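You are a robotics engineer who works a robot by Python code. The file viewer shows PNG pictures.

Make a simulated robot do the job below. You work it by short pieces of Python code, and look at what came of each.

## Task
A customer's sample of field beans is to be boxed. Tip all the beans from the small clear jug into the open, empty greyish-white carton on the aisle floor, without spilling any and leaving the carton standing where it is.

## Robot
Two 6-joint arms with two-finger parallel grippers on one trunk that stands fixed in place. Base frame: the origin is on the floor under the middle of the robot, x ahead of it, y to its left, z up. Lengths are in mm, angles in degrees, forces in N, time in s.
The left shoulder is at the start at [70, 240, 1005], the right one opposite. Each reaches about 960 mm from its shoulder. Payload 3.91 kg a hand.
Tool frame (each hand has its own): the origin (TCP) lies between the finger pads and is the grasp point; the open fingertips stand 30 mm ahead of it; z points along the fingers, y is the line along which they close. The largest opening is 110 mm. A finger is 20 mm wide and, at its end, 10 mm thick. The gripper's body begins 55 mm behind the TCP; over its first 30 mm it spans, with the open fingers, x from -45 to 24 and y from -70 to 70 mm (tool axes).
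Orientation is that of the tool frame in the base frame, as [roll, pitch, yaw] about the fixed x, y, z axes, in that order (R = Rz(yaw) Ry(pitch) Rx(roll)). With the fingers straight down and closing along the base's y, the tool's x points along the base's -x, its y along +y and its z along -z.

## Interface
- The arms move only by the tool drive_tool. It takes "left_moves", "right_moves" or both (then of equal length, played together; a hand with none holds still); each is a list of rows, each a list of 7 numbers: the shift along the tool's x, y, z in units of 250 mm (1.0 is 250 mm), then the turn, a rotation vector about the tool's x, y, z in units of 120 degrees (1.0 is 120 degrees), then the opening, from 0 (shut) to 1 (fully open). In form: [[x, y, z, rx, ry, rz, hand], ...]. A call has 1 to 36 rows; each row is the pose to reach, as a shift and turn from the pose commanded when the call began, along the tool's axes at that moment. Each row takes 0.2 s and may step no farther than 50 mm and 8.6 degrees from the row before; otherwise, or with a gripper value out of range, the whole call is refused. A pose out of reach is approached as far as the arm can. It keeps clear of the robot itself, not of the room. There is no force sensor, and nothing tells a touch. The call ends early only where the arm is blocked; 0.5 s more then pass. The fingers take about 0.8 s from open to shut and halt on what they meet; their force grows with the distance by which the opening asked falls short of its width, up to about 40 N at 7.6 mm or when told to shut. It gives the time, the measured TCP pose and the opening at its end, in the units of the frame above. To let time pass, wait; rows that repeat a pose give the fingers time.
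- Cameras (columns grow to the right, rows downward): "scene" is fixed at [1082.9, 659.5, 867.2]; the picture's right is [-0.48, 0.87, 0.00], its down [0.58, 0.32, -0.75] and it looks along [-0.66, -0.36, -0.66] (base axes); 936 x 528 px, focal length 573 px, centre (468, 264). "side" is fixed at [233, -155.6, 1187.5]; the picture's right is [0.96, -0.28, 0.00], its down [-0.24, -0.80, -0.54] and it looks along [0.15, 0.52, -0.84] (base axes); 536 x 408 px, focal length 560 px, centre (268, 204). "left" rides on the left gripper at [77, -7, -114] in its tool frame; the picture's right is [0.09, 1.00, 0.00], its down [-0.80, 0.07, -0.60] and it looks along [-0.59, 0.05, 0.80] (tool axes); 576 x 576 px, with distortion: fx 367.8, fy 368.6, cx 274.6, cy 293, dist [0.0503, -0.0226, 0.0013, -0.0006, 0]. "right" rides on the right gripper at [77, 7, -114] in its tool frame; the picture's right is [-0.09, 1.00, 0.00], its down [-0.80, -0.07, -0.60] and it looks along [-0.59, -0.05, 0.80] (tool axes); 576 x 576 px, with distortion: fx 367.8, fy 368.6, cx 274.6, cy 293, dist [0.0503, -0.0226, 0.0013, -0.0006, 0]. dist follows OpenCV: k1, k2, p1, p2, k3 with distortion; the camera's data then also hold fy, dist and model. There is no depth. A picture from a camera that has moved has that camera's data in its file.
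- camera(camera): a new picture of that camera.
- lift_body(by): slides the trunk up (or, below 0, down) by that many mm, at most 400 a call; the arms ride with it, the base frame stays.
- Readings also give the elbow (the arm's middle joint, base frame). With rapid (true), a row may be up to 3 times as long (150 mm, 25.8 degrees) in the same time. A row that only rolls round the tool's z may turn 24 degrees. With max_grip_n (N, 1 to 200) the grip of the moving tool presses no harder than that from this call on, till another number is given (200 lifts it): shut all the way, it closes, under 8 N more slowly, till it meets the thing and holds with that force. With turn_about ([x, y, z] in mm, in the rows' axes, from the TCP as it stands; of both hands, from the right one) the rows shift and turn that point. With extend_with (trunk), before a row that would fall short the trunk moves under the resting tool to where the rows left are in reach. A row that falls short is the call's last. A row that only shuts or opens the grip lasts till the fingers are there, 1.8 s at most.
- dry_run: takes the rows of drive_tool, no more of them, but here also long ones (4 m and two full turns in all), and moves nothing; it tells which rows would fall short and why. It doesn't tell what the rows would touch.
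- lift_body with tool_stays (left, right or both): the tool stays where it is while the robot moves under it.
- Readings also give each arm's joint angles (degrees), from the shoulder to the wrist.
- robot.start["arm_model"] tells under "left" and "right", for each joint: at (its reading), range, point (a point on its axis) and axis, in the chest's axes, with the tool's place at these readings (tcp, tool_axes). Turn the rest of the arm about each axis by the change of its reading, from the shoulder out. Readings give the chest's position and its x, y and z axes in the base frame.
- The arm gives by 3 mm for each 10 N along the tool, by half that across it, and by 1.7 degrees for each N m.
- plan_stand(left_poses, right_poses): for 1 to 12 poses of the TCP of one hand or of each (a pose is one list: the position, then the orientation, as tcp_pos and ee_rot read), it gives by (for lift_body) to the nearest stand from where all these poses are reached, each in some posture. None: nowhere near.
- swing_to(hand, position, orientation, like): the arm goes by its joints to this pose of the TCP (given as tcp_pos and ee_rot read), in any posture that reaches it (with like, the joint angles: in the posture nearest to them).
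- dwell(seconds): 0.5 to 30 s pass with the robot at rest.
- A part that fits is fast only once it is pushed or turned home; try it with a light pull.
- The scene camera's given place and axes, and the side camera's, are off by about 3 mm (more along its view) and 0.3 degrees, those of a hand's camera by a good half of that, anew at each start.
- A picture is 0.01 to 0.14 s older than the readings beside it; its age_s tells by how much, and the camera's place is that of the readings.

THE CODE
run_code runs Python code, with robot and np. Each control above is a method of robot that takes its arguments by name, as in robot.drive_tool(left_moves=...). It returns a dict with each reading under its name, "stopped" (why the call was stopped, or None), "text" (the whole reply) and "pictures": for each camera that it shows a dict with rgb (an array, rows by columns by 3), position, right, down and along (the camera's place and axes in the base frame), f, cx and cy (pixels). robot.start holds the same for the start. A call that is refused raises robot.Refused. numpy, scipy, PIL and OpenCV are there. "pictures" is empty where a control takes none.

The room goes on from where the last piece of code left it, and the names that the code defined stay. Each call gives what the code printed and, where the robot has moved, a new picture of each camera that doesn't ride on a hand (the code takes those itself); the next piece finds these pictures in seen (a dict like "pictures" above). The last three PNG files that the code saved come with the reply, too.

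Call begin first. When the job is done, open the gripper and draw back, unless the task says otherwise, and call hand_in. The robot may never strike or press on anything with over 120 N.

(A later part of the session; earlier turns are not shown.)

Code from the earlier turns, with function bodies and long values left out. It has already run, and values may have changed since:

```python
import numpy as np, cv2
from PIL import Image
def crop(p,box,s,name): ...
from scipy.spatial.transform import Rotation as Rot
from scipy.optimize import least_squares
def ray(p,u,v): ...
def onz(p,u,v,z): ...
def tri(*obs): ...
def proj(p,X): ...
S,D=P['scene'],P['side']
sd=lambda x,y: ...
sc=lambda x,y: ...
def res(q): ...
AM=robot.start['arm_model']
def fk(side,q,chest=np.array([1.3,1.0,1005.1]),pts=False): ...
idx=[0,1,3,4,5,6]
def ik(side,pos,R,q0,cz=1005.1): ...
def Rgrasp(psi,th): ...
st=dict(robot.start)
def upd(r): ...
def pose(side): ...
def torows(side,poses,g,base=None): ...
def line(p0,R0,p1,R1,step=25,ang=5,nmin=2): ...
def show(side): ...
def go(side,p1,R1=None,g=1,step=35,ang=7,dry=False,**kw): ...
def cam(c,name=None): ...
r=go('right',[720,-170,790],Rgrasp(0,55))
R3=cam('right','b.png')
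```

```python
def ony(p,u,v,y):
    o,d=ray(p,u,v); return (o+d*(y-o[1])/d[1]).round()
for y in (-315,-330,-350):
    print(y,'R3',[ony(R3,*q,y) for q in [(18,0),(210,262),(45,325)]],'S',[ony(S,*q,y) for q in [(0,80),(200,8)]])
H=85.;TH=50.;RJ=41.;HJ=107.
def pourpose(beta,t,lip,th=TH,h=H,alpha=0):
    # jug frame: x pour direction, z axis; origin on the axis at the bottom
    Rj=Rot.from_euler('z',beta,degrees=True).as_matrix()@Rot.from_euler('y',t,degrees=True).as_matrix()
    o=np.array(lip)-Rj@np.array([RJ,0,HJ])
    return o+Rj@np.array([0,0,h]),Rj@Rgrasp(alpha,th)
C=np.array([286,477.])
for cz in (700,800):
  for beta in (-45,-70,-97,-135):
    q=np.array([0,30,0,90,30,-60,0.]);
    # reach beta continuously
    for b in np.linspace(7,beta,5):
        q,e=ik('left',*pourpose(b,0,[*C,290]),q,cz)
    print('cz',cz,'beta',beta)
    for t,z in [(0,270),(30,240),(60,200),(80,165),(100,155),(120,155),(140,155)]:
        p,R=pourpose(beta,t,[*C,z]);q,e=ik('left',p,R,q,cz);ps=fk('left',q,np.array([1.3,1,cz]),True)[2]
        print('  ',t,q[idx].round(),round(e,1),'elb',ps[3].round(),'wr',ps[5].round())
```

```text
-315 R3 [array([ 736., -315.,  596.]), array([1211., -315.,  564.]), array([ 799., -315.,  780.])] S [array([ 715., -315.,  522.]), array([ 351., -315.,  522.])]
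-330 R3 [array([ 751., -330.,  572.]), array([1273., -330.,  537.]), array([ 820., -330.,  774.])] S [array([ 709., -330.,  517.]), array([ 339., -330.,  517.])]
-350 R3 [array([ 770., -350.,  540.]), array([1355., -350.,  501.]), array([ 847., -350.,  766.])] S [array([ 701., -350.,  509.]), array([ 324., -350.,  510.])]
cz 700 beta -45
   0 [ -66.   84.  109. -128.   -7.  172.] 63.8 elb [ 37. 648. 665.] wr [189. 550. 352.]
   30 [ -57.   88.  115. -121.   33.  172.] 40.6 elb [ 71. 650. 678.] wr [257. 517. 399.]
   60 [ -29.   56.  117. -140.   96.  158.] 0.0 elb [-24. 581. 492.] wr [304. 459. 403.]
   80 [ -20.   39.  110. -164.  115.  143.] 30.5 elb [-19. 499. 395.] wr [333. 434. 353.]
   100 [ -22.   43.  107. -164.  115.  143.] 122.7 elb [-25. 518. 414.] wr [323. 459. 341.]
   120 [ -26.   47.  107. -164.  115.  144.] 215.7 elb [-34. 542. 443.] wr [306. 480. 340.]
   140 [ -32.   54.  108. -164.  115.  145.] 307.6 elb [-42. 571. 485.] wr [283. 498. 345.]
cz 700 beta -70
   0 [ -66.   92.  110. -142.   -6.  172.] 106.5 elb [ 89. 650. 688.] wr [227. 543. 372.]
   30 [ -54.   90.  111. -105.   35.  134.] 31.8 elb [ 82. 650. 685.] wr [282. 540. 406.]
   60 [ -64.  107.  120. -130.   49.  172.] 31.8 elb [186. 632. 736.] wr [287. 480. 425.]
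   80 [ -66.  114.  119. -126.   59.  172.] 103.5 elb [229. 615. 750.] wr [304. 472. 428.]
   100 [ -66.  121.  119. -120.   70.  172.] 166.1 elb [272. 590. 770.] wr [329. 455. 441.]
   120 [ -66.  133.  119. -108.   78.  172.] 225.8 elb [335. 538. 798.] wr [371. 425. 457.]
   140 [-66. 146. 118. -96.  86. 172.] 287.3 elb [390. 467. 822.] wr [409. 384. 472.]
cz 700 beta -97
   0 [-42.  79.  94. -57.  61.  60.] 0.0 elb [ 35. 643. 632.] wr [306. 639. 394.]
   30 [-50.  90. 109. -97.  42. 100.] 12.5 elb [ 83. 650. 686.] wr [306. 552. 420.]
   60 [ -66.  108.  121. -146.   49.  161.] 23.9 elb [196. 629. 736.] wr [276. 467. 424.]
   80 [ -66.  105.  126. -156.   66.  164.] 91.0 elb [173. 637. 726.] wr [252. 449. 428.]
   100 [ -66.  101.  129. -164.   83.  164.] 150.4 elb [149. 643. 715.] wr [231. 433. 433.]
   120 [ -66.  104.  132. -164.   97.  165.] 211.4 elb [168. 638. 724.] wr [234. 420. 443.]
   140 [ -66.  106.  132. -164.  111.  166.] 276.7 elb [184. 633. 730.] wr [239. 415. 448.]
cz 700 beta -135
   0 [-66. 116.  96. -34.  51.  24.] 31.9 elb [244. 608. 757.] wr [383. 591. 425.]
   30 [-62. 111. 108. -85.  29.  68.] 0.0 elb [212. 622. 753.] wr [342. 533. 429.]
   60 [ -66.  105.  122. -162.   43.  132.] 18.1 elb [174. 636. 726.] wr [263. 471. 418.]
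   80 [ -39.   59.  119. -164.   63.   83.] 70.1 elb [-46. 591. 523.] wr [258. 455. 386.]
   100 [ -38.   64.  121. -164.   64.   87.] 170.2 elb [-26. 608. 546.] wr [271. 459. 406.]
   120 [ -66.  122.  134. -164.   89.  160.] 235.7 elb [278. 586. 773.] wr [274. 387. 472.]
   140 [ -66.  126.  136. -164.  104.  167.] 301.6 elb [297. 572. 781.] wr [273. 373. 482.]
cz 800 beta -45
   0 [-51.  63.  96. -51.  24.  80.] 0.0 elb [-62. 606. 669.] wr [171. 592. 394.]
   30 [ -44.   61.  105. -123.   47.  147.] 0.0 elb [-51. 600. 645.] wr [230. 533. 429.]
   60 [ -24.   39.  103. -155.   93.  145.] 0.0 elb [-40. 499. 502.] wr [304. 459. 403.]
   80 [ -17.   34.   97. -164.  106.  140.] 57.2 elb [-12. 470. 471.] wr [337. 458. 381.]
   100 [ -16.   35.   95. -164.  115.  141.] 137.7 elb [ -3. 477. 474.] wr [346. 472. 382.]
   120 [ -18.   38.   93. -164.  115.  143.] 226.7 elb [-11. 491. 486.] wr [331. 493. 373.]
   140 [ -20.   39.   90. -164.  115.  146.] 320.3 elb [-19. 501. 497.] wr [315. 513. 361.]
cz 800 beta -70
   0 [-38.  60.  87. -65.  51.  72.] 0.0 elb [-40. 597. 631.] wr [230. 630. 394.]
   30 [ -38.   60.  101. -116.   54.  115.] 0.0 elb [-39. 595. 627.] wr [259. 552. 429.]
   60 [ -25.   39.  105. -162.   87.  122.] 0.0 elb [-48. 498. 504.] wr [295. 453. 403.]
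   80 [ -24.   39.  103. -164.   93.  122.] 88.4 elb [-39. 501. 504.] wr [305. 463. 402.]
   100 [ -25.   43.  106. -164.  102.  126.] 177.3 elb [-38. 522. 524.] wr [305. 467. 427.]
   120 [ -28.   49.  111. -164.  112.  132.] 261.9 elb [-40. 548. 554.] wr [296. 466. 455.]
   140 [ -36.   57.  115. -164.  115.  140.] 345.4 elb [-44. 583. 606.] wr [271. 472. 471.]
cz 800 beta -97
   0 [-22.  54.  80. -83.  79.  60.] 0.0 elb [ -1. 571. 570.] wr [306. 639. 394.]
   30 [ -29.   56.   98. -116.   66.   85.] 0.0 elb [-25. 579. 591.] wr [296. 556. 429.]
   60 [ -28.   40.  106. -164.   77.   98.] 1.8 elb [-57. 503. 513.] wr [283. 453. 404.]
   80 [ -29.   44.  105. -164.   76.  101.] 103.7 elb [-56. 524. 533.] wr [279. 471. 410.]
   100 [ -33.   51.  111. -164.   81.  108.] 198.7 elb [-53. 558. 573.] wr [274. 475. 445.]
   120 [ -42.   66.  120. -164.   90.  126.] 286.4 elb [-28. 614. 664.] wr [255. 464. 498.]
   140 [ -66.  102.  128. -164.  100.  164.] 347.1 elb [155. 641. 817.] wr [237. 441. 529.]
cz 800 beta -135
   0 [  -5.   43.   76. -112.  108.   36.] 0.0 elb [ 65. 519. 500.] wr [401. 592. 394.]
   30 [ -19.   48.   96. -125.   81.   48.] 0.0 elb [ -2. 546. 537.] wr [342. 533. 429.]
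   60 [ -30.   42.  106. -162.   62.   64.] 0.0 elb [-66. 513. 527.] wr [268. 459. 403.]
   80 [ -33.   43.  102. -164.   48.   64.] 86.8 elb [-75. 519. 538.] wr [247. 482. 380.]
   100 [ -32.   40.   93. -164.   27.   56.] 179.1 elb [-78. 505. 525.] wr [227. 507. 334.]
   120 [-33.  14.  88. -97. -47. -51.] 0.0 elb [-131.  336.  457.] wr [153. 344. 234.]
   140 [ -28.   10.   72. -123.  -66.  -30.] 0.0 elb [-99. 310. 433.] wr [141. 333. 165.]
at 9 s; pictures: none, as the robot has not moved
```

```python
import time
m=AM['left'];PT=np.array(m['point']);AX=np.array(m['axis']);AT=np.array(m['at']);RG=np.array(m['range'])
for i in idx: AX[i]/=np.linalg.norm(AX[i])
TA=np.array(m['tool_axes']).T;TA=Rot.from_matrix(TA).as_matrix()
W0=PT[5]; LW=TA.T@(np.array(m['tcp'])-W0);print(LW, np.cross(W0-PT[4],AX[4]))
def rot(a,d):
    d=np.radians(d);K=np.array([[0,-a[2],a[1]],[a[2],0,-a[0]],[-a[1],a[0],0]])
    return np.eye(3)+np.sin(d)[...,None,None]*K+(1-np.cos(d))[...,None,None]*(K@K)
def ap(R,v): return np.einsum('...ij,...j->...i',R,v)
def arm3(q):
    R1=rot(AX[0],q[:,0]-AT[0]);R2=rot(AX[1],q[:,1]-AT[1]);R4=rot(AX[3],q[:,2]-AT[3])
    f=lambda p:PT[0]+ap(R1,PT[1]+ap(R2,p-PT[1])-PT[0])
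    return f(PT[3]+ap(R4,W0-PT[3])),f(np.broadcast_to(PT[3],q.shape)),R1@R2@R4
def ikv(pos,R,cz):
    ch=np.stack([np.full(len(pos),1.3),np.ones(len(pos)),np.broadcast_to(cz,len(pos))],1)
    w=pos-ap(R,LW)-ch;q=np.tile([0,25,80.],(len(pos),1))
    for it in range(14):
        f=arm3(q)[0];J=np.stack([(arm3(q+e*.01)[0]-f)/.01 for e in np.eye(3)],-1)
        d=np.linalg.solve(J.transpose(0,2,1)@J+.02*np.eye(3),ap(J.transpose(0,2,1),w-f)[...,None])[...,0]
        q+=np.clip(d,-20,20);q[:,2]=np.clip(q[:,2],-5,170)
    f,el,Ra=arm3(q);err=np.linalg.norm(f-w,axis=1)
    # wrist: zero frame
    Rz0=rot(AX[4],np.array(-AT[4]))@rot(AX[5],np.array(-AT[5]))@rot(AX[6],np.array(-AT[6]))@TA
    a5=AX[4];a6=rot(AX[4],np.array(-AT[4]))@AX[5];a7=rot(AX[4],np.array(-AT[4]))@rot(AX[5],np.array(-AT[5]))@AX[6]
    a6=a6-a5*(a5@a6);a6/=np.linalg.norm(a6)
    B=np.stack([np.cross(a6,a5),a6,a5],1);sg=np.sign(a7@a5)
    M=B.T@Ra.transpose(0,2,1)@R@Rz0.T@B
    e=Rot.from_matrix(M).as_euler('ZYZ',degrees=True);e[:,2]*=sg
    wr=lambda x:(x+180)%360-180
    e2=np.stack([wr(e[:,0]+180),-e[:,1],wr(e[:,2]+180)],1)
    return np.c_[q,e],np.c_[q,e2],err,el+ch,w+ch
p,R=fk('left',[10,20,0,70,30,-50,40]);print(ikv(p[None],R[None],1005.1))
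def lipz(t): return np.interp(t,[0,30,60,80,100,140],[270,240,200,170,160,160])
lo,hi=RG[idx,0],RG[idx,1]
ts=np.arange(40,141,10);out=[]
FL=np.diag([-1,-1,1.])
t0=time.time()
for th in (45,55):
 for alpha in (-75,-50,-25,0,25,50,75):
  betas=np.arange(-180,180,15)
  PR=[pourpose(b,t,[*C,lipz(t)],th,H,alpha) for b in betas for t in ts]
  pos=np.array([a for a,b in PR]);R=np.array([b for a,b in PR])
  for cz in (650,750,850,950):
    qa,qb,err,el,w=ikv(pos,R,cz)
    sh=(len(betas),len(ts))
    qa,qb,err,el,w=qa.reshape(*sh,6),qb.reshape(*sh,6),err.reshape(sh),el.reshape(*sh,3),w.reshape(*sh,3)
    for i,b in enumerate(betas):
      if err[i].max()>2: continue
      for br,q in enumerate((qa[i],qb[i])):
        for fl in (0,1):
          qq=q.copy();qq[:,5]=(qq[:,5]+180*fl+180)%360-180
          mg=min((qq-lo).min(),(hi-qq).min());jump=np.abs(np.diff(qq,axis=0)).max()
          if mg>5 and jump<30:
            db=np.linalg.norm(np.maximum(w[i]-[250,215,260],0),axis=1).min()
            out.append((th,alpha,int(b),cz,br,fl,round(mg),round(jump),round(db),w[i,-1].round(),qq[0].round(),qq[-1].round()))
print(time.time()-t0,len(out))
good=[o for o in out if o[8]>110 and o[9][2]>150]
for o in sorted(good,key=lambda o:-min(o[6],25)+o[7])[:45]:print(*o)
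```

```text
[2.30000402e-02 7.19999716e-02 1.90000459e+02] [0.00570979 0.05375805 0.02382913]
(array([[  10.00253423,   20.0010385 ,   69.99803302, -149.99667275,
          49.9977456 , -139.99955824]]), array([[ 10.00253423,  20.0010385 ,  69.99803302,  30.00332725,
        -49.9977456 ,  40.00044176]]), array([5.68434189e-14]), array([[157.07523499, 380.66125113, 630.4499744 ]]), array([[506.78186997, 429.22389462, 557.13313386]]))
1.9713366031646729 332
45 -50 -165 850 1 1 30 20 119 [149. 334. 156.] [-16.  21.  96. -13. -85. -16.] [ -19.    8.   54. -126.  -77.  127.]
45 0 -135 750 1 0 27 20 116 [140. 331. 187.] [ -25.   56.  105.   56.  -77. -123.] [ -35.   12.   90. -112.  -58.  -43.]
45 0 -135 750 1 1 27 20 116 [140. 331. 187.] [-25.  56. 105.  56. -77.  57.] [ -35.   12.   90. -112.  -58.  137.]
55 0 -135 750 1 0 28 20 120 [144. 335. 154.] [ -29.   57.  110.   45.  -70. -116.] [ -31.   11.   82. -122.  -67.  -35.]
55 0 -135 750 1 1 27 20 120 [144. 335. 154.] [-29.  57. 110.  45. -70.  64.] [ -31.   11.   82. -122.  -67.  145.]
45 -25 -150 850 1 1 25 21 114 [144. 329. 179.] [-13.  31.  92.  17. -90.  14.] [ -23.    9.   62. -123.  -68.  137.]
45 25 150 750 0 0 25 22 344 [144. 625. 179.] [ -17.   48.  103. -119.   90.   -3.] [ -26.   38.   58.  -19.   87. -123.]
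45 -50 -180 750 1 1 24 22 159 [116. 374. 156.] [-22.  29. 115.  -7. -91. -27.] [ -34.   16.   81. -128.  -64.  125.]
45 50 -180 750 0 0 25 23 365 [116. 580. 156.] [-28.  59.  96. -86.  60.  26.] [ -28.   34.   60.   -7.   84. -116.]
45 0 -135 850 1 0 32 24 116 [140. 331. 187.] [ -18.   41.   90.   45.  -76. -136.] [ -24.    9.   64. -123.  -64.  -27.]
45 50 165 750 0 0 19 18 386 [149. 620. 156.] [-22.  55.  94. -91.  74.  16.] [ -21.   36.   52.  -19.   96. -108.]
55 0 -135 850 1 0 31 24 120 [144. 335. 154.] [ -22.   40.   95.   35.  -68. -130.] [ -19.    8.   53. -130.  -77.  -20.]
45 25 -120 850 1 0 32 25 120 [138. 335. 179.] [ -29.   48.   91.   61.  -48. -108.] [ -23.    9.   62. -127.  -66.   -8.]
55 0 -150 750 1 0 24 25 162 [112. 377. 154.] [ -28.   55.  110.   45.  -71. -132.] [ -34.   16.   81. -133.  -63.  -21.]
45 -50 -165 750 1 1 16 18 119 [149. 334. 156.] [-18.  29. 112.  -5. -99. -16.] [ -31.   11.   82. -118.  -69.  112.]
45 -50 -180 850 1 1 26 27 159 [116. 374. 156.] [-19.  21.  99. -14. -76. -27.] [ -21.   12.   52. -138.  -74.  138.]
45 0 -150 750 1 0 23 25 159 [107. 374. 187.] [ -22.   53.  105.   53.  -81. -138.] [ -38.   18.   88. -124.  -52.  -28.]
45 0 120 750 0 0 19 21 274 [183. 656. 187.] [ -23.   42.  115. -145.   90.  -43.] [ -19.   40.   52.  -30.   96. -135.]
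45 0 120 750 0 1 19 21 274 [183. 656. 187.] [ -23.   42.  115. -145.   90.  137.] [-19.  40.  52. -30.  96.  45.]
45 25 -120 750 1 0 21 23 120 [138. 335. 179.] [-44.  71. 106.  67. -36. -88.] [ -34.   12.   88. -117.  -59.  -23.]
45 25 135 750 0 0 14 17 328 [187. 656. 179.] [ -16.   45.  104. -124.   96.  -16.] [ -17.   39.   49.  -32.  101. -119.]
45 25 135 750 1 1 14 17 328 [187. 656. 179.] [-16.  45. 104.  56. -96. -16.] [ -17.   39.   49.  148. -101. -119.]
45 25 165 850 0 0 21 24 350 [111. 583. 179.] [ -14.   38.   87. -125.   81.   -2.] [ -12.   28.   29.  -20.   94. -133.]
45 50 -105 850 1 0 27 28 125 [143. 340. 156.] [-39.  46.  94.  43. -21. -63.] [ -19.    9.   53. -133.  -74.   12.]
45 -25 -150 750 1 1 15 19 114 [144. 329. 179.] [ -16.   41.  107.   28. -100.   22.] [ -34.   12.   88. -113.  -62.  122.]
45 25 -135 750 1 0 21 25 163 [107. 378. 179.] [ -38.   67.  104.   73.  -45. -110.] [ -38.   18.   86. -129.  -54.   -8.]
45 -25 -150 750 1 0 14 19 114 [144. 329. 179.] [ -16.   41.  107.   28. -100. -158.] [ -34.   12.   88. -113.  -62.  -58.]
45 -25 -90 850 1 0 10 15 113 [343. 280. 179.] [ -15.   40.   87.   42.  -90. -111.] [   1.    3.   45.  -81. -105.  -62.]
45 -25 -90 850 1 1 10 15 113 [343. 280. 179.] [-15.  40.  87.  42. -90.  69.] [   1.    3.   45.  -81. -105.  118.]
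45 0 -150 750 1 1 20 25 159 [107. 374. 187.] [-22.  53. 105.  53. -81.  42.] [ -38.   18.   88. -124.  -52.  152.]
45 0 -135 850 1 1 19 24 116 [140. 331. 187.] [-18.  41.  90.  45. -76.  44.] [ -24.    9.   64. -123.  -64.  153.]
45 50 -165 850 0 0 22 27 318 [ 95. 533. 156.] [-23.  45.  82. -93.  56.  26.] [ -13.   23.   30.   -6.   93. -124.]
45 -25 -165 750 1 1 17 23 156 [110. 371. 179.] [-17.  39. 110.  23. -98.   8.] [ -37.   17.   87. -124.  -56.  136.]
45 -25 -165 850 1 1 22 28 156 [110. 371. 179.] [-14.  29.  95.  13. -87.   1.] [ -25.   12.   60. -136.  -64.  150.]
45 -25 -150 650 1 0 10 17 114 [144. 329. 179.] [ -17.   57.  119.   45. -105. -146.] [ -42.   16.  108. -101.  -61.  -73.]
45 -25 -150 650 1 1 10 17 114 [144. 329. 179.] [ -17.   57.  119.   45. -105.   34.] [ -42.   16.  108. -101.  -61.  107.]
45 0 120 750 1 0 14 21 274 [183. 656. 187.] [-23.  42. 115.  35. -90. 137.] [-19.  40.  52. 150. -96.  45.]
45 0 120 750 1 1 14 21 274 [183. 656. 187.] [-23.  42. 115.  35. -90. -43.] [ -19.   40.   52.  150.  -96. -135.]
45 50 -105 750 1 0 10 17 125 [143. 340. 156.] [-56.  71. 110.   4. -18.   1.] [ -32.   12.   82. -125.  -65.   -2.]
45 -50 -180 650 1 1 10 18 159 [116. 374. 156.] [ -21.   41.  128.    5. -105.  -21.] [ -44.   22.  102. -116.  -60.  111.]
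45 0 135 750 0 0 21 29 285 [140. 623. 187.] [ -21.   42.  113. -143.   91.  -30.] [ -28.   39.   61.  -17.   82. -140.]
45 25 -120 750 1 1 15 23 120 [138. 335. 179.] [-44.  71. 106.  67. -36.  92.] [ -34.   12.   88. -117.  -59.  157.]
45 -50 165 650 1 1 12 21 194 [ 95. 422. 156.] [-26.  44. 131.   5. -95. -29.] [ -47.   29.  100. -126.  -58.  126.]
45 -25 -165 650 1 0 10 19 156 [110. 371. 179.] [ -17.   54.  121.   39. -105. -160.] [ -46.   24.  107. -109.  -54.  -59.]
45 -25 -165 650 1 1 10 19 156 [110. 371. 179.] [ -17.   54.  121.   39. -105.   20.] [ -46.   24.  107. -109.  -54.  121.]
at 9 s; pictures: none, as the robot has not moved
```

```python
TH=45.;H=85.
def jugpose(beta,t,tcp,th=TH):
    Rj=Rot.from_euler('z',beta,degrees=True).as_matrix()@Rot.from_euler('y',t,degrees=True).as_matrix()
    return np.array(tcp,float),Rj@Rgrasp(0,th)
def table(ps,cz,br=None):
    pos=np.array([a for a,b in ps]);R=np.array([b for a,b in ps])
    qa,qb,err,el,w=ikv(pos,R,cz)
    for i in range(len(ps)): print(pos[i].round(),qb[i].round(),round(err[i]),'el',el[i].round(),'wr',w[i].round())
for cz in (720,700,680):
    table([jugpose(7,0,[746,373,85]),jugpose(7,0,[746,373,200]),jugpose(7,0,[690,366,145])],cz)
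for cz,B in ((800,-140),):
    print(cz)
    pe=pourpose(B,35,[*C,250],TH,H)[0]
    table([jugpose(7+(B-7)*s,35*s,np.array([640,400,280])*(1-s)+pe*s) for s in np.linspace(0,1,11)],cz)
    table([pourpose(B,t,[*C,z],TH,H) for t,z in zip(range(40,141,10),[240,220,200,185,170,162,158,158,158,158,160])],cz)
table([(np.array([690,375,570.]),Rgrasp(0,80))],1005)
```

```text
[746. 373.  85.] [ 31.   9.  34.  12. -21.  -4.] 0 el [296. 307. 385.] wr [613. 357. 219.]
[746. 373. 200.] [ 24.  11.  63.   8. -44.   3.] 0 el [255. 321. 364.] wr [613. 357. 334.]
[690. 366. 145.] [ 16.  11.  67.   8. -38.   4.] 0 el [203. 319. 341.] wr [557. 350. 279.]
[746. 373.  85.] [ 29.  10.  41.  10. -26.  -1.] 0 el [283. 309. 357.] wr [613. 357. 219.]
[746. 373. 200.] [ 24.  12.  67.   8. -47.   3.] 0 el [254. 324. 344.] wr [613. 357. 334.]
[690. 366. 145.] [ 16.  11.  70.   8. -42.   5.] 0 el [199. 322. 320.] wr [557. 350. 279.]
[746. 373.  85.] [ 27.  10.  47.   9. -30.  -0.] 0 el [273. 312. 331.] wr [613. 357. 219.]
[746. 373. 200.] [ 24.  12.  70.   9. -50.   4.] 0 el [253. 327. 324.] wr [613. 357. 334.]
[690. 366. 145.] [ 16.  12.  74.   8. -45.   5.] 0 el [198. 325. 300.] wr [557. 350. 279.]
800
[640. 400. 280.] [  8.  18.  84.  13. -48.   7.] 0 el [147. 366. 418.] wr [507. 384. 414.]
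[608. 411. 278.] [  5.  24.  86.  32. -50. -12.] 0 el [123. 408. 430.] wr [483. 427. 420.]
[576. 421. 275.] [  3.  30.  86.  48. -55. -30.] 0 el [109. 443. 446.] wr [468. 466. 425.]
[544. 432. 273.] [  2.  34.  85.  58. -62. -47.] 0 el [101. 468. 461.] wr [459. 497. 429.]
[513. 443. 270.] [  1.  37.  84.  64. -70. -61.] 0 el [ 95. 485. 473.] wr [452. 520. 433.]
[481. 453. 268.] [ -0.  39.  84.  66. -77. -75.] 0 el [ 90. 497. 482.] wr [446. 534. 436.]
[449. 464. 265.] [ -2.  40.  85.  65. -83. -87.] 0 el [ 81. 506. 489.] wr [437. 540. 439.]
[417. 475. 263.] [  -4.   42.   87.   63.  -87. -100.] 0 el [ 68. 514. 496.] wr [424. 541. 441.]
[385. 485. 260.] [  -8.   44.   90.   60.  -88. -112.] 0 el [ 50. 524. 505.] wr [405. 537. 442.]
[353. 496. 258.] [ -13.   46.   94.   57.  -87. -124.] 0 el [ 27. 536. 519.] wr [379. 532. 443.]
[321. 507. 255.] [ -19.   49.   98.   55.  -83. -135.] 0 el [  1. 551. 542.] wr [347. 528. 443.]
[321. 506. 250.] [ -22.   49.  100.   50.  -79. -133.] 0 el [-10. 550. 544.] wr [334. 517. 439.]
[319. 505. 237.] [ -26.   47.  103.   39.  -71. -129.] 0 el [-32. 541. 541.] wr [306. 494. 427.]
[316. 502. 225.] [ -29.   43.  105.   26.  -63. -124.] 0 el [-56. 522. 531.] wr [279. 471. 408.]
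[313. 499. 216.] [ -32.   39.  106.   12.  -57. -119.] 0 el [-81. 499. 520.] wr [251. 448. 388.]
[308. 496. 207.] [ -34.   34.  105.   -5.  -50. -113.] 0 el [-103.  467.  506.] wr [225. 425. 362.]
[303. 491. 203.] [ -35.   28.  104.  -23.  -44. -104.] 0 el [-122.  436.  496.] wr [200. 405. 337.]
[297. 486. 202.] [-36.  24. 101. -45. -39. -90.] 0 el [-136.  406.  487.] wr [178. 386. 311.]
[291. 481. 204.] [-37.  20.  97. -68. -38. -73.] 0 el [-144.  379.  480.] wr [159. 371. 284.]
[285. 476. 205.] [-36.  16.  92. -91. -41. -55.] 0 el [-144.  356.  470.] wr [144. 358. 254.]
[279. 471. 204.] [ -34.   14.   85. -109.  -48.  -41.] 0 el [-136.  337.  459.] wr [134. 349. 220.]
[273. 466. 203.] [ -31.   12.   78. -122.  -58.  -31.] 0 el [-121.  324.  447.] wr [128. 344. 187.]
[690. 375. 570.] [ 33.  14.  71.  13. -95.  -5.] 0 el [305. 341. 685.] wr [657. 375. 757.]
at 9 s; pictures: none, as the robot has not moved
```

```python
r=go('left',[690,375,570],Rgrasp(7,80))
for by in (-50,-50,-50):
    r=upd(robot.lift_body(by=by));print(r['stopped'],st['chest position'],st['right_tcp_pos'],st['right_elbow'],st['left_tcp_pos'])
    if r['stopped']:break
L1=cam('left','a.png')
```

```text
{'t': 12.9, 'stopped': None, 'left_tcp_pos': [689.5, 374.1, 572.2], 'left_ee_rot': [180.0, 10.1, -173.1], 'left_grip_width': 109.9, 'left_joint angles': [33.0, 14.0, 0.0, 72.4, 11.6, -95.6, 2.5], 'left_elbow': [302.9, 340.2, 682.7], 'chest position': [3.8, -0.3, 1003.3]}
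None [4.7, 0.7, 955.1] [717.7, -171.5, 742.6] [339.6, -165.8, 655.1] [688.7, 374.2, 522.5]
None [2.6, 0.7, 905.5] [717.5, -170.6, 692.4] [341.7, -168.2, 606.1] [688.2, 375.0, 473.0]
None [3.5, 0.7, 855.6] [717.2, -170.5, 641.9] [340.7, -166.4, 555.9] [689.7, 375.1, 422.4]
at 17 s; pictures: scene, side, a.png
```

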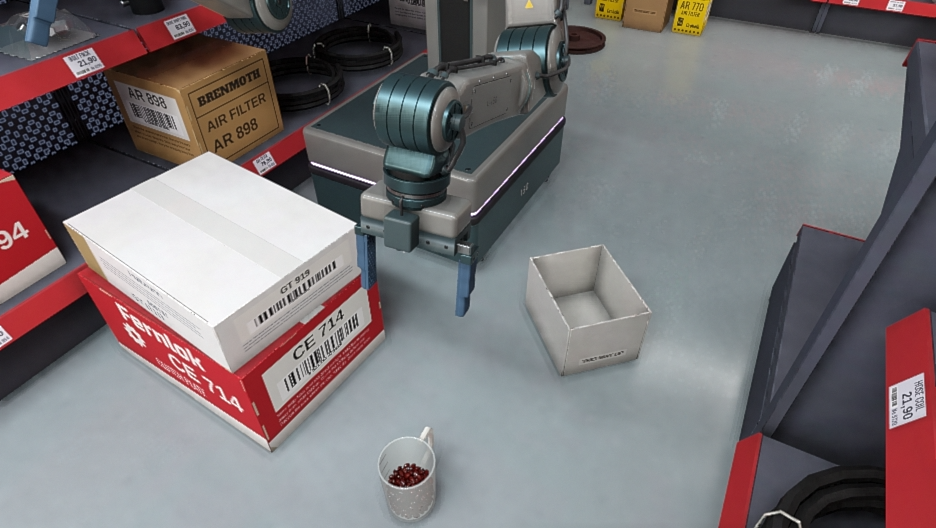

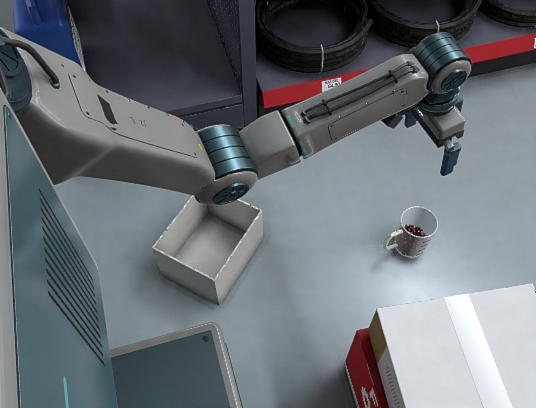

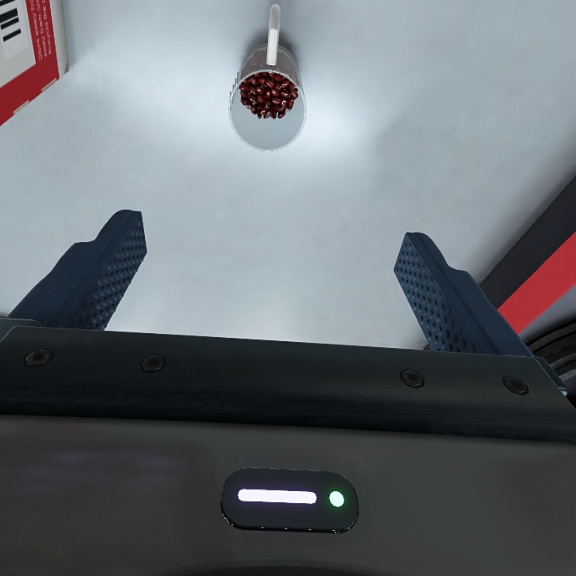

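```python
for by in (-50,-50,-50):
    r=upd(robot.lift_body(by=by));print(r['stopped'],st['chest position'],st['right_tcp_pos'],st['right_elbow'],st['left_tcp_pos'])
    if r['stopped']:break
L2=cam('left')
def overlay(p,curves,box,s,name):
    im=np.array(Image.fromarray(p['rgb']).crop(box).resize(((box[2]-box[0])*s,(box[3]-box[1])*s),Image.BICUBIC))
    for c in curves:
        for u,v in proj(p,c):
            if abs(u)<5000 and abs(v)<5000: cv2.circle(im,(int((u+.5-box[0])*s),int((v+.5-box[1])*s)),2,(0,255,0),-1)
    Image.fromarray(im).save(name)
def circ(c,r,z,n=24):
    a=np.linspace(0,2*np.pi,n,endpoint=False);return np.c_[c[0]+r*np.cos(a),c[1]+r*np.sin(a),np.full(n,z)]
J=np.array([746.2,372.9])
overlay(L2,[circ(J,40.8,107),circ(J,40,0)],(170,20,370,260),4,'a.png')
overlay(L1,[circ(J,40.8,107),circ(J,40,0)],(200,0,340,160),6,'b.png')
```

```text
None [2.1, 0.6, 804.3] [718.2, -171.0, 592.9] [340.1, -167.5, 505.1] [690.6, 374.6, 373.7]
None [2.9, 1.3, 754.6] [716.6, -170.4, 541.6] [338.2, -166.9, 453.1] [690.0, 372.8, 321.7]
None [1.7, 0.8, 706.3] [716.7, -172.5, 491.6] [341.3, -170.2, 405.0] [688.0, 375.1, 273.4]
at 20 s; pictures: scene, side, a.png, b.png
```

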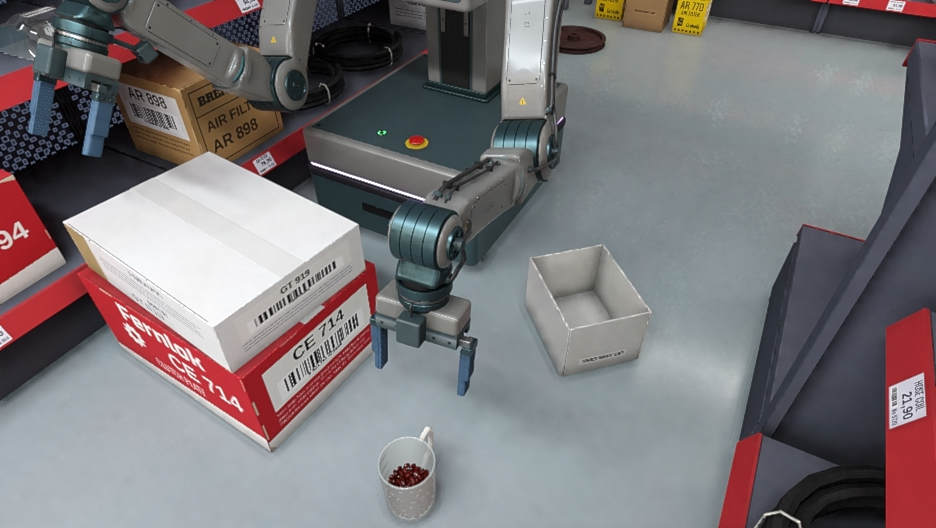

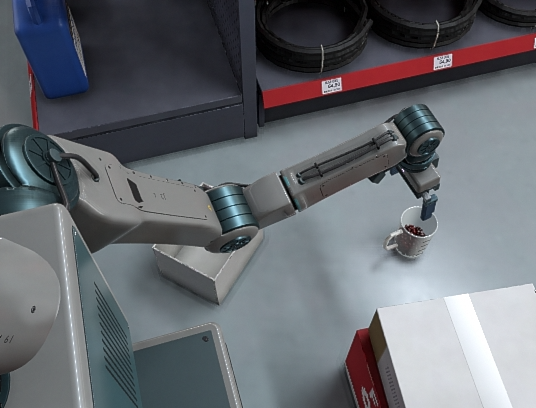

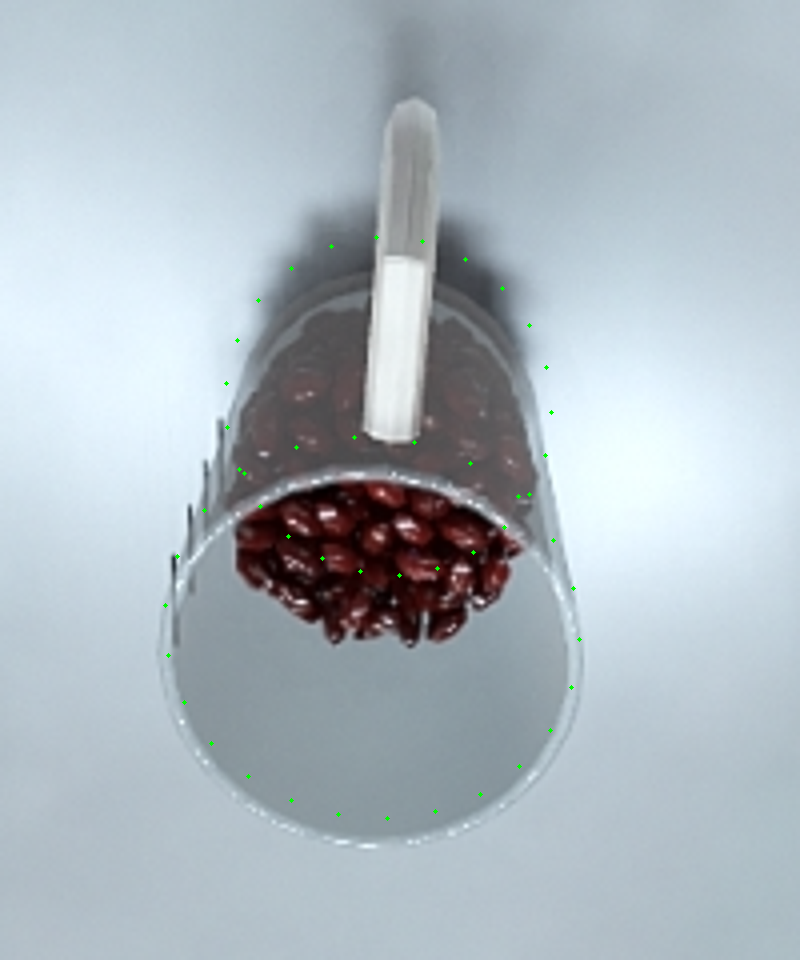

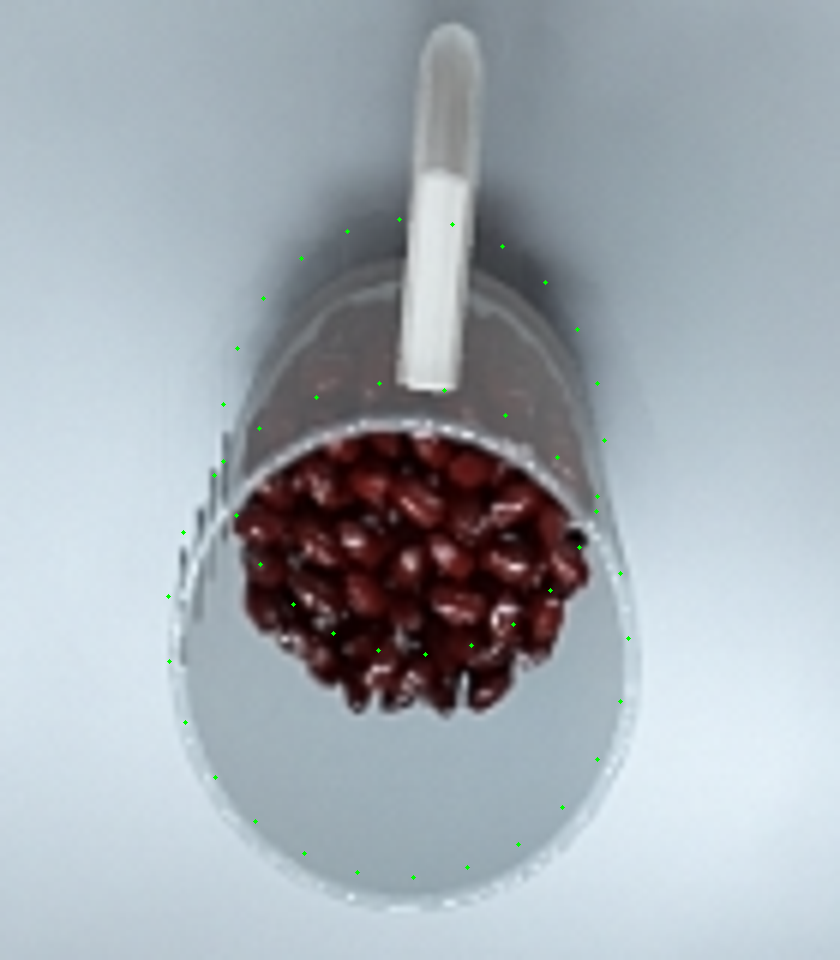

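```python
r2=[(372,470),(290,487),(215,535),(170,620),(168,700),(225,795),(300,835),(375,845),(470,822),(545,755),(579,660),(560,565),(500,505),(440,478)]
r1=[(410,425),(310,450),(235,500),(178,620),(185,750),(270,860),(410,903),(540,860),(620,760),(636,650),(590,530),(510,455)]
def res(q):
    r=[]
    for x,y in r2: r.append(np.linalg.norm(onz(L2,170+x/4-.5,20+y/4-.5,q[2])[:2]-q[:2])-q[3])
    for x,y in r1: r.append(np.linalg.norm(onz(L1,200+x/6-.5,y/6-.5,q[2])[:2]-q[:2])-q[3])
    return r
f=least_squares(res,[747,373,104,40]);print(f.x,np.round(f.fun,1))
print('handle corner',tri((L2,170+408/4-.5,20+256/4-.5),(L1,200+443/6-.5,172/6-.5)))
r=go('left',[680,366,175],Rgrasp(7,55))
L3=cam('left','b.png')
overlay(L3,[circ(f.x,f.x[3],f.x[2]),circ(f.x,38,0)],(160,0,400,300),3,'a.png')
```

```text
[750.19433415 374.23953514 111.0126516   40.80398737] [ 0.2 -0.4 -0.1  0.1  1.2  2.1  1.1 -0.1 -1.2 -1.9 -0.5  1.4  1.2  0.8
 -0.6 -1.6 -1.  -0.9  0.2 -0.4 -1.2 -0.4  1.   1.1  0.1 -0.3]
handle corner (array([678.3, 366.5, 101.5]), [0.4, 0.4])
{'t': 21.7, 'stopped': None, 'left_tcp_pos': [681.8, 365.0, 172.4], 'left_ee_rot': [179.9, 34.8, -172.9], 'left_grip_width': 109.9, 'left_joint angles': [18.0, 12.2, 0.0, 75.0, 8.8, -58.4, 4.7], 'left_elbow': [212.2, 329.9, 328.1], 'chest position': [1.6, 0.8, 706.3]}
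at 22 s; pictures: scene, side, b.png, a.png
```

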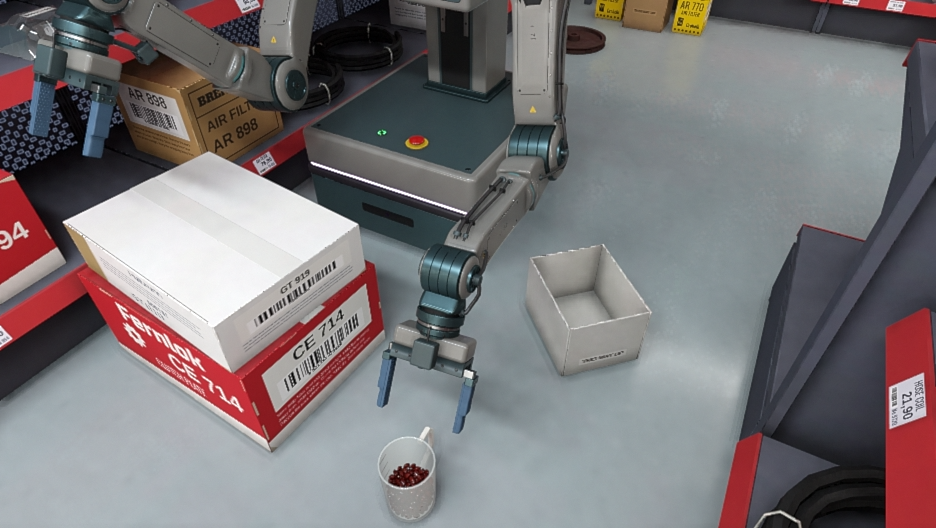

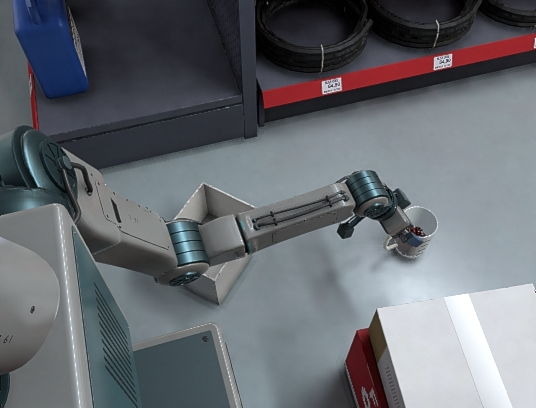

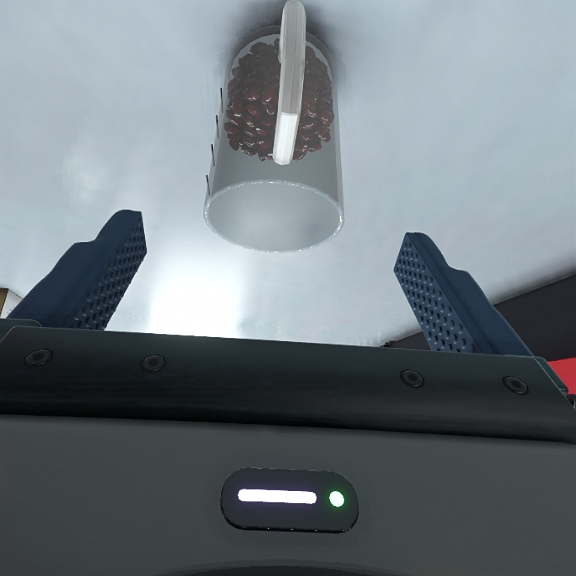

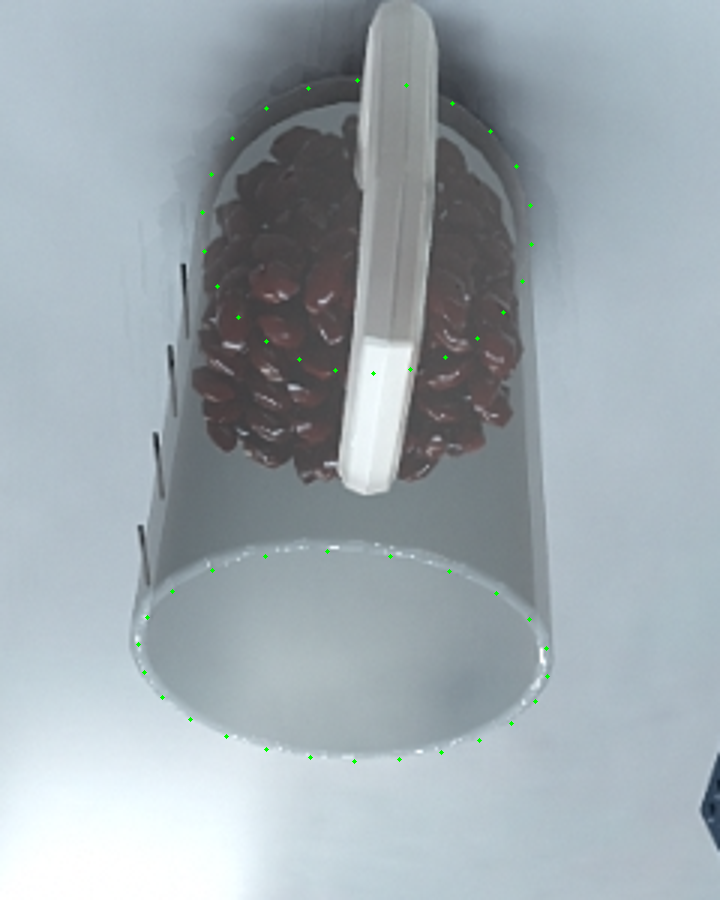

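```python
J=np.array([750.2,374.2]);HJ=111.;RJ=41.
RG0=Rgrasp(7,45)
G=np.r_[J,82.]-8*RG0[:,2];print(G)
r=go('left',G-40*RG0[:,2],RG0,step=20,ang=4)
L4=cam('left')
overlay(L4,[circ(J,41,111)],(0,0,576,400),2,'a.png')
p,R=pose('left');print(R.T@(np.r_[J,82]-p))
```

```text
[744.58531108 373.51060289  87.65685425]
{'t': 24.1, 'stopped': None, 'left_tcp_pos': [716.9, 369.0, 117.2], 'left_ee_rot': [-179.9, 44.9, -172.7], 'left_grip_width': 109.9, 'left_joint angles': [21.2, 10.6, 0.0, 58.1, 8.1, -34.7, 2.7], 'left_elbow': [233.7, 315.1, 339.8], 'chest position': [1.6, 0.8, 706.3]}
[ 0.98212868  1.01162182 48.71326354]
at 24 s; pictures: scene, side, a.png
```

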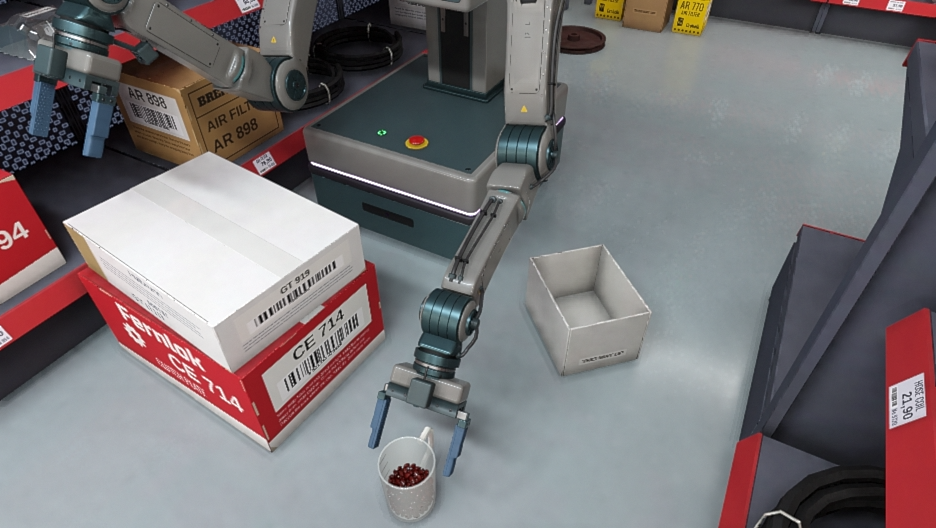

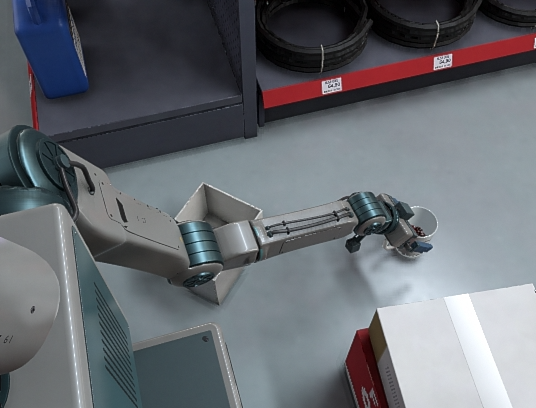

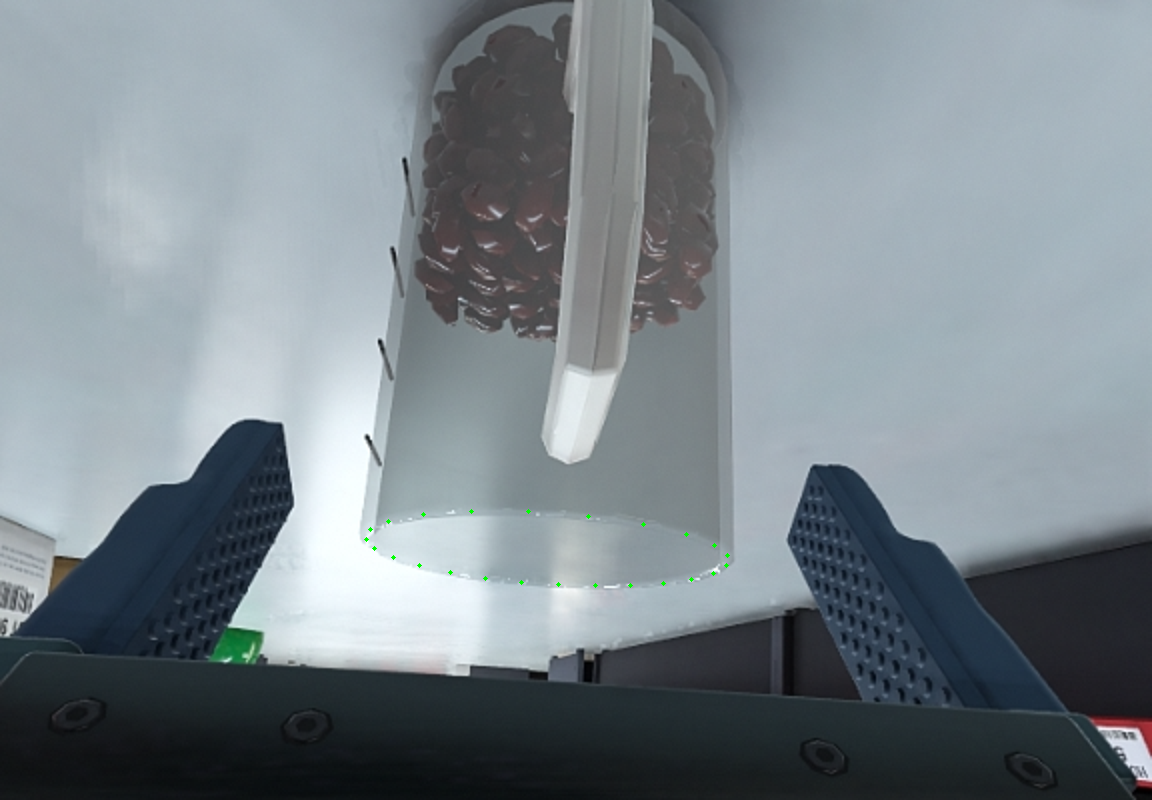

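```python
r=go('left',G,RG0,step=10,ang=4)
L5=cam('left')
overlay(L5,[circ(J,41,111),np.array([np.r_[J,82]+s*40*RG0[:,1]+[0,0,dz] for s in (-1,1) for dz in (-14,0,14)])],(0,0,576,400),2,'a.png')
p,R=pose('left');print(R.T@(np.r_[J,82]-p))
S5=cam('scene');crop(S5,(340,340,500,528),5,'b.png')
```

```text
{'t': 25.8, 'stopped': None, 'left_tcp_pos': [744.4, 374.3, 88.3], 'left_ee_rot': [-180.0, 45.2, -173.3], 'left_grip_width': 109.9, 'left_joint angles': [28.2, 9.9, 0.0, 42.3, 10.6, -25.7, -2.0], 'left_elbow': [279.8, 311.5, 357.4], 'chest position': [1.7, 0.8, 706.3]}
[ 0.41954897 -0.77600734  8.51832092]
at 26 s; pictures: scene, side, a.png, b.png
```

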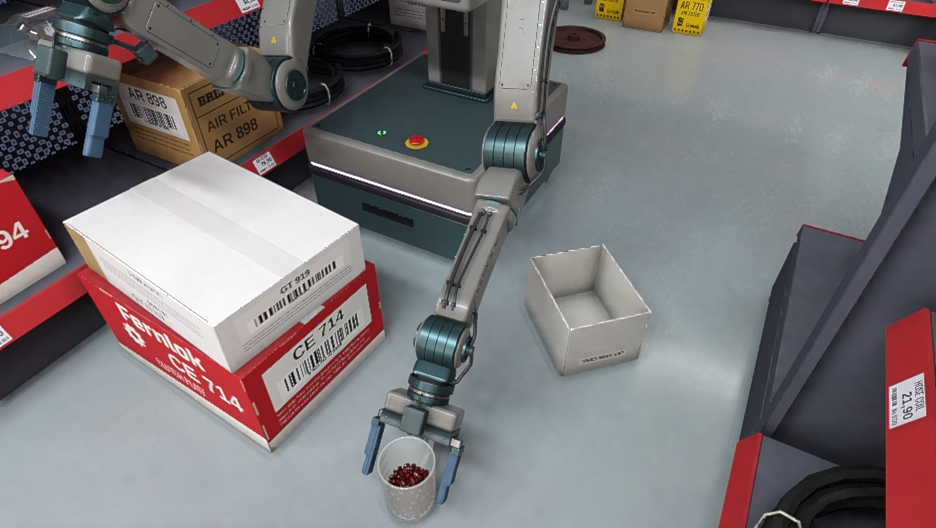

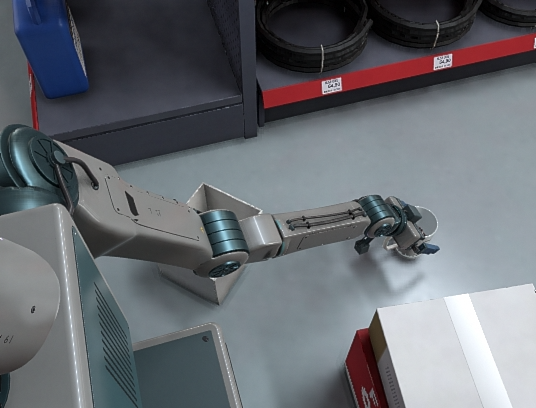

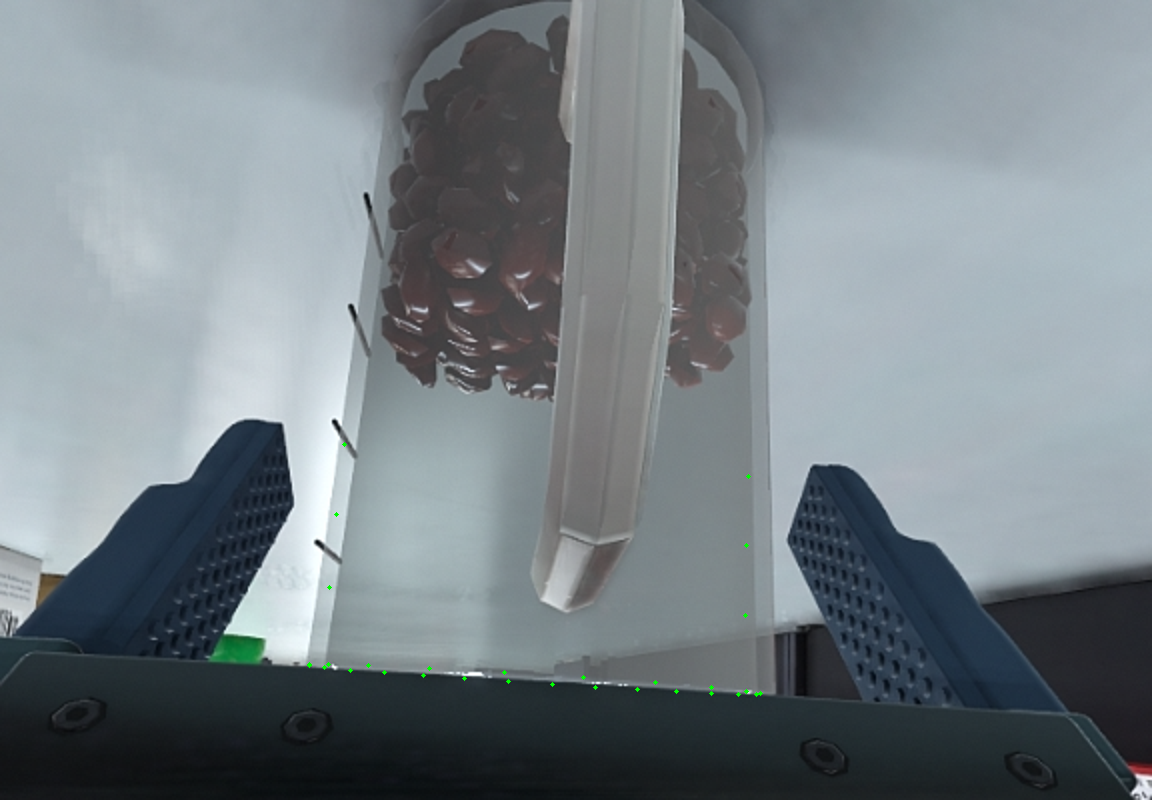

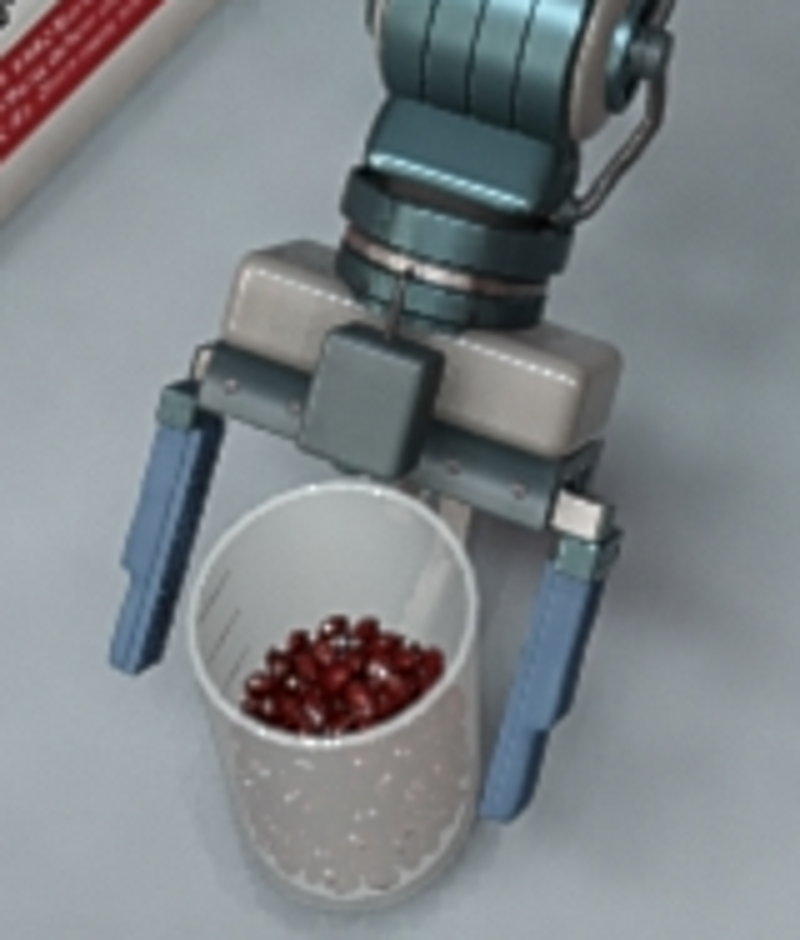

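```python
r=upd(robot.drive_tool(left_moves=[[0,1.5/250,0,0,0,0,1]]*2+[[0,1.5/250,0,0,0,0,g] for g in (.92,.85,.8,.77,.74,.7)],max_grip_n=32));show('left')
r=upd(robot.drive_tool(left_moves=[[0,0,0,0,0,0,0]]*3,max_grip_n=32));show('left')
GP,GR=pose('left')
L6=cam('left','a.png')
r=go('left',GP+[0,0,25],GR,g=0,step=8)
L7=cam('left','b.png')
S5=cam('scene');crop(S5,(340,340,500,528),5,'c.png')
```

```text
{'t': 28.3, 'stopped': None, 'left_tcp_pos': [744.9, 375.8, 87.2], 'left_ee_rot': [179.9, 45.1, -173.3], 'left_grip_width': 82.6, 'left_joint angles': [28.5, 10.0, 0.0, 41.9, 10.9, -25.7, -2.2], 'left_elbow': [279.8, 310.0, 360.7], 'chest position': [1.8, 0.8, 706.3]}
{'t': 29.1, 'stopped': None, 'left_tcp_pos': [744.9, 375.9, 87.2], 'left_ee_rot': [179.9, 45.1, -173.3], 'left_grip_width': 82.6, 'left_joint angles': [28.5, 10.0, 0.0, 41.9, 10.8, -25.7, -2.2], 'left_elbow': [279.8, 310.0, 360.7], 'chest position': [1.8, 0.8, 706.3]}
{'t': 30.5, 'stopped': None, 'left_tcp_pos': [743.7, 375.2, 112.3], 'left_ee_rot': [179.9, 45.1, -173.3], 'left_grip_width': 84.0, 'left_joint angles': [26.5, 10.4, 0.0, 49.0, 9.8, -30.8, -0.4], 'left_elbow': [266.6, 312.1, 353.8], 'chest position': [1.7, 0.8, 706.4]}
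at 31 s; pictures: scene, side, a.png, b.png, c.png
```

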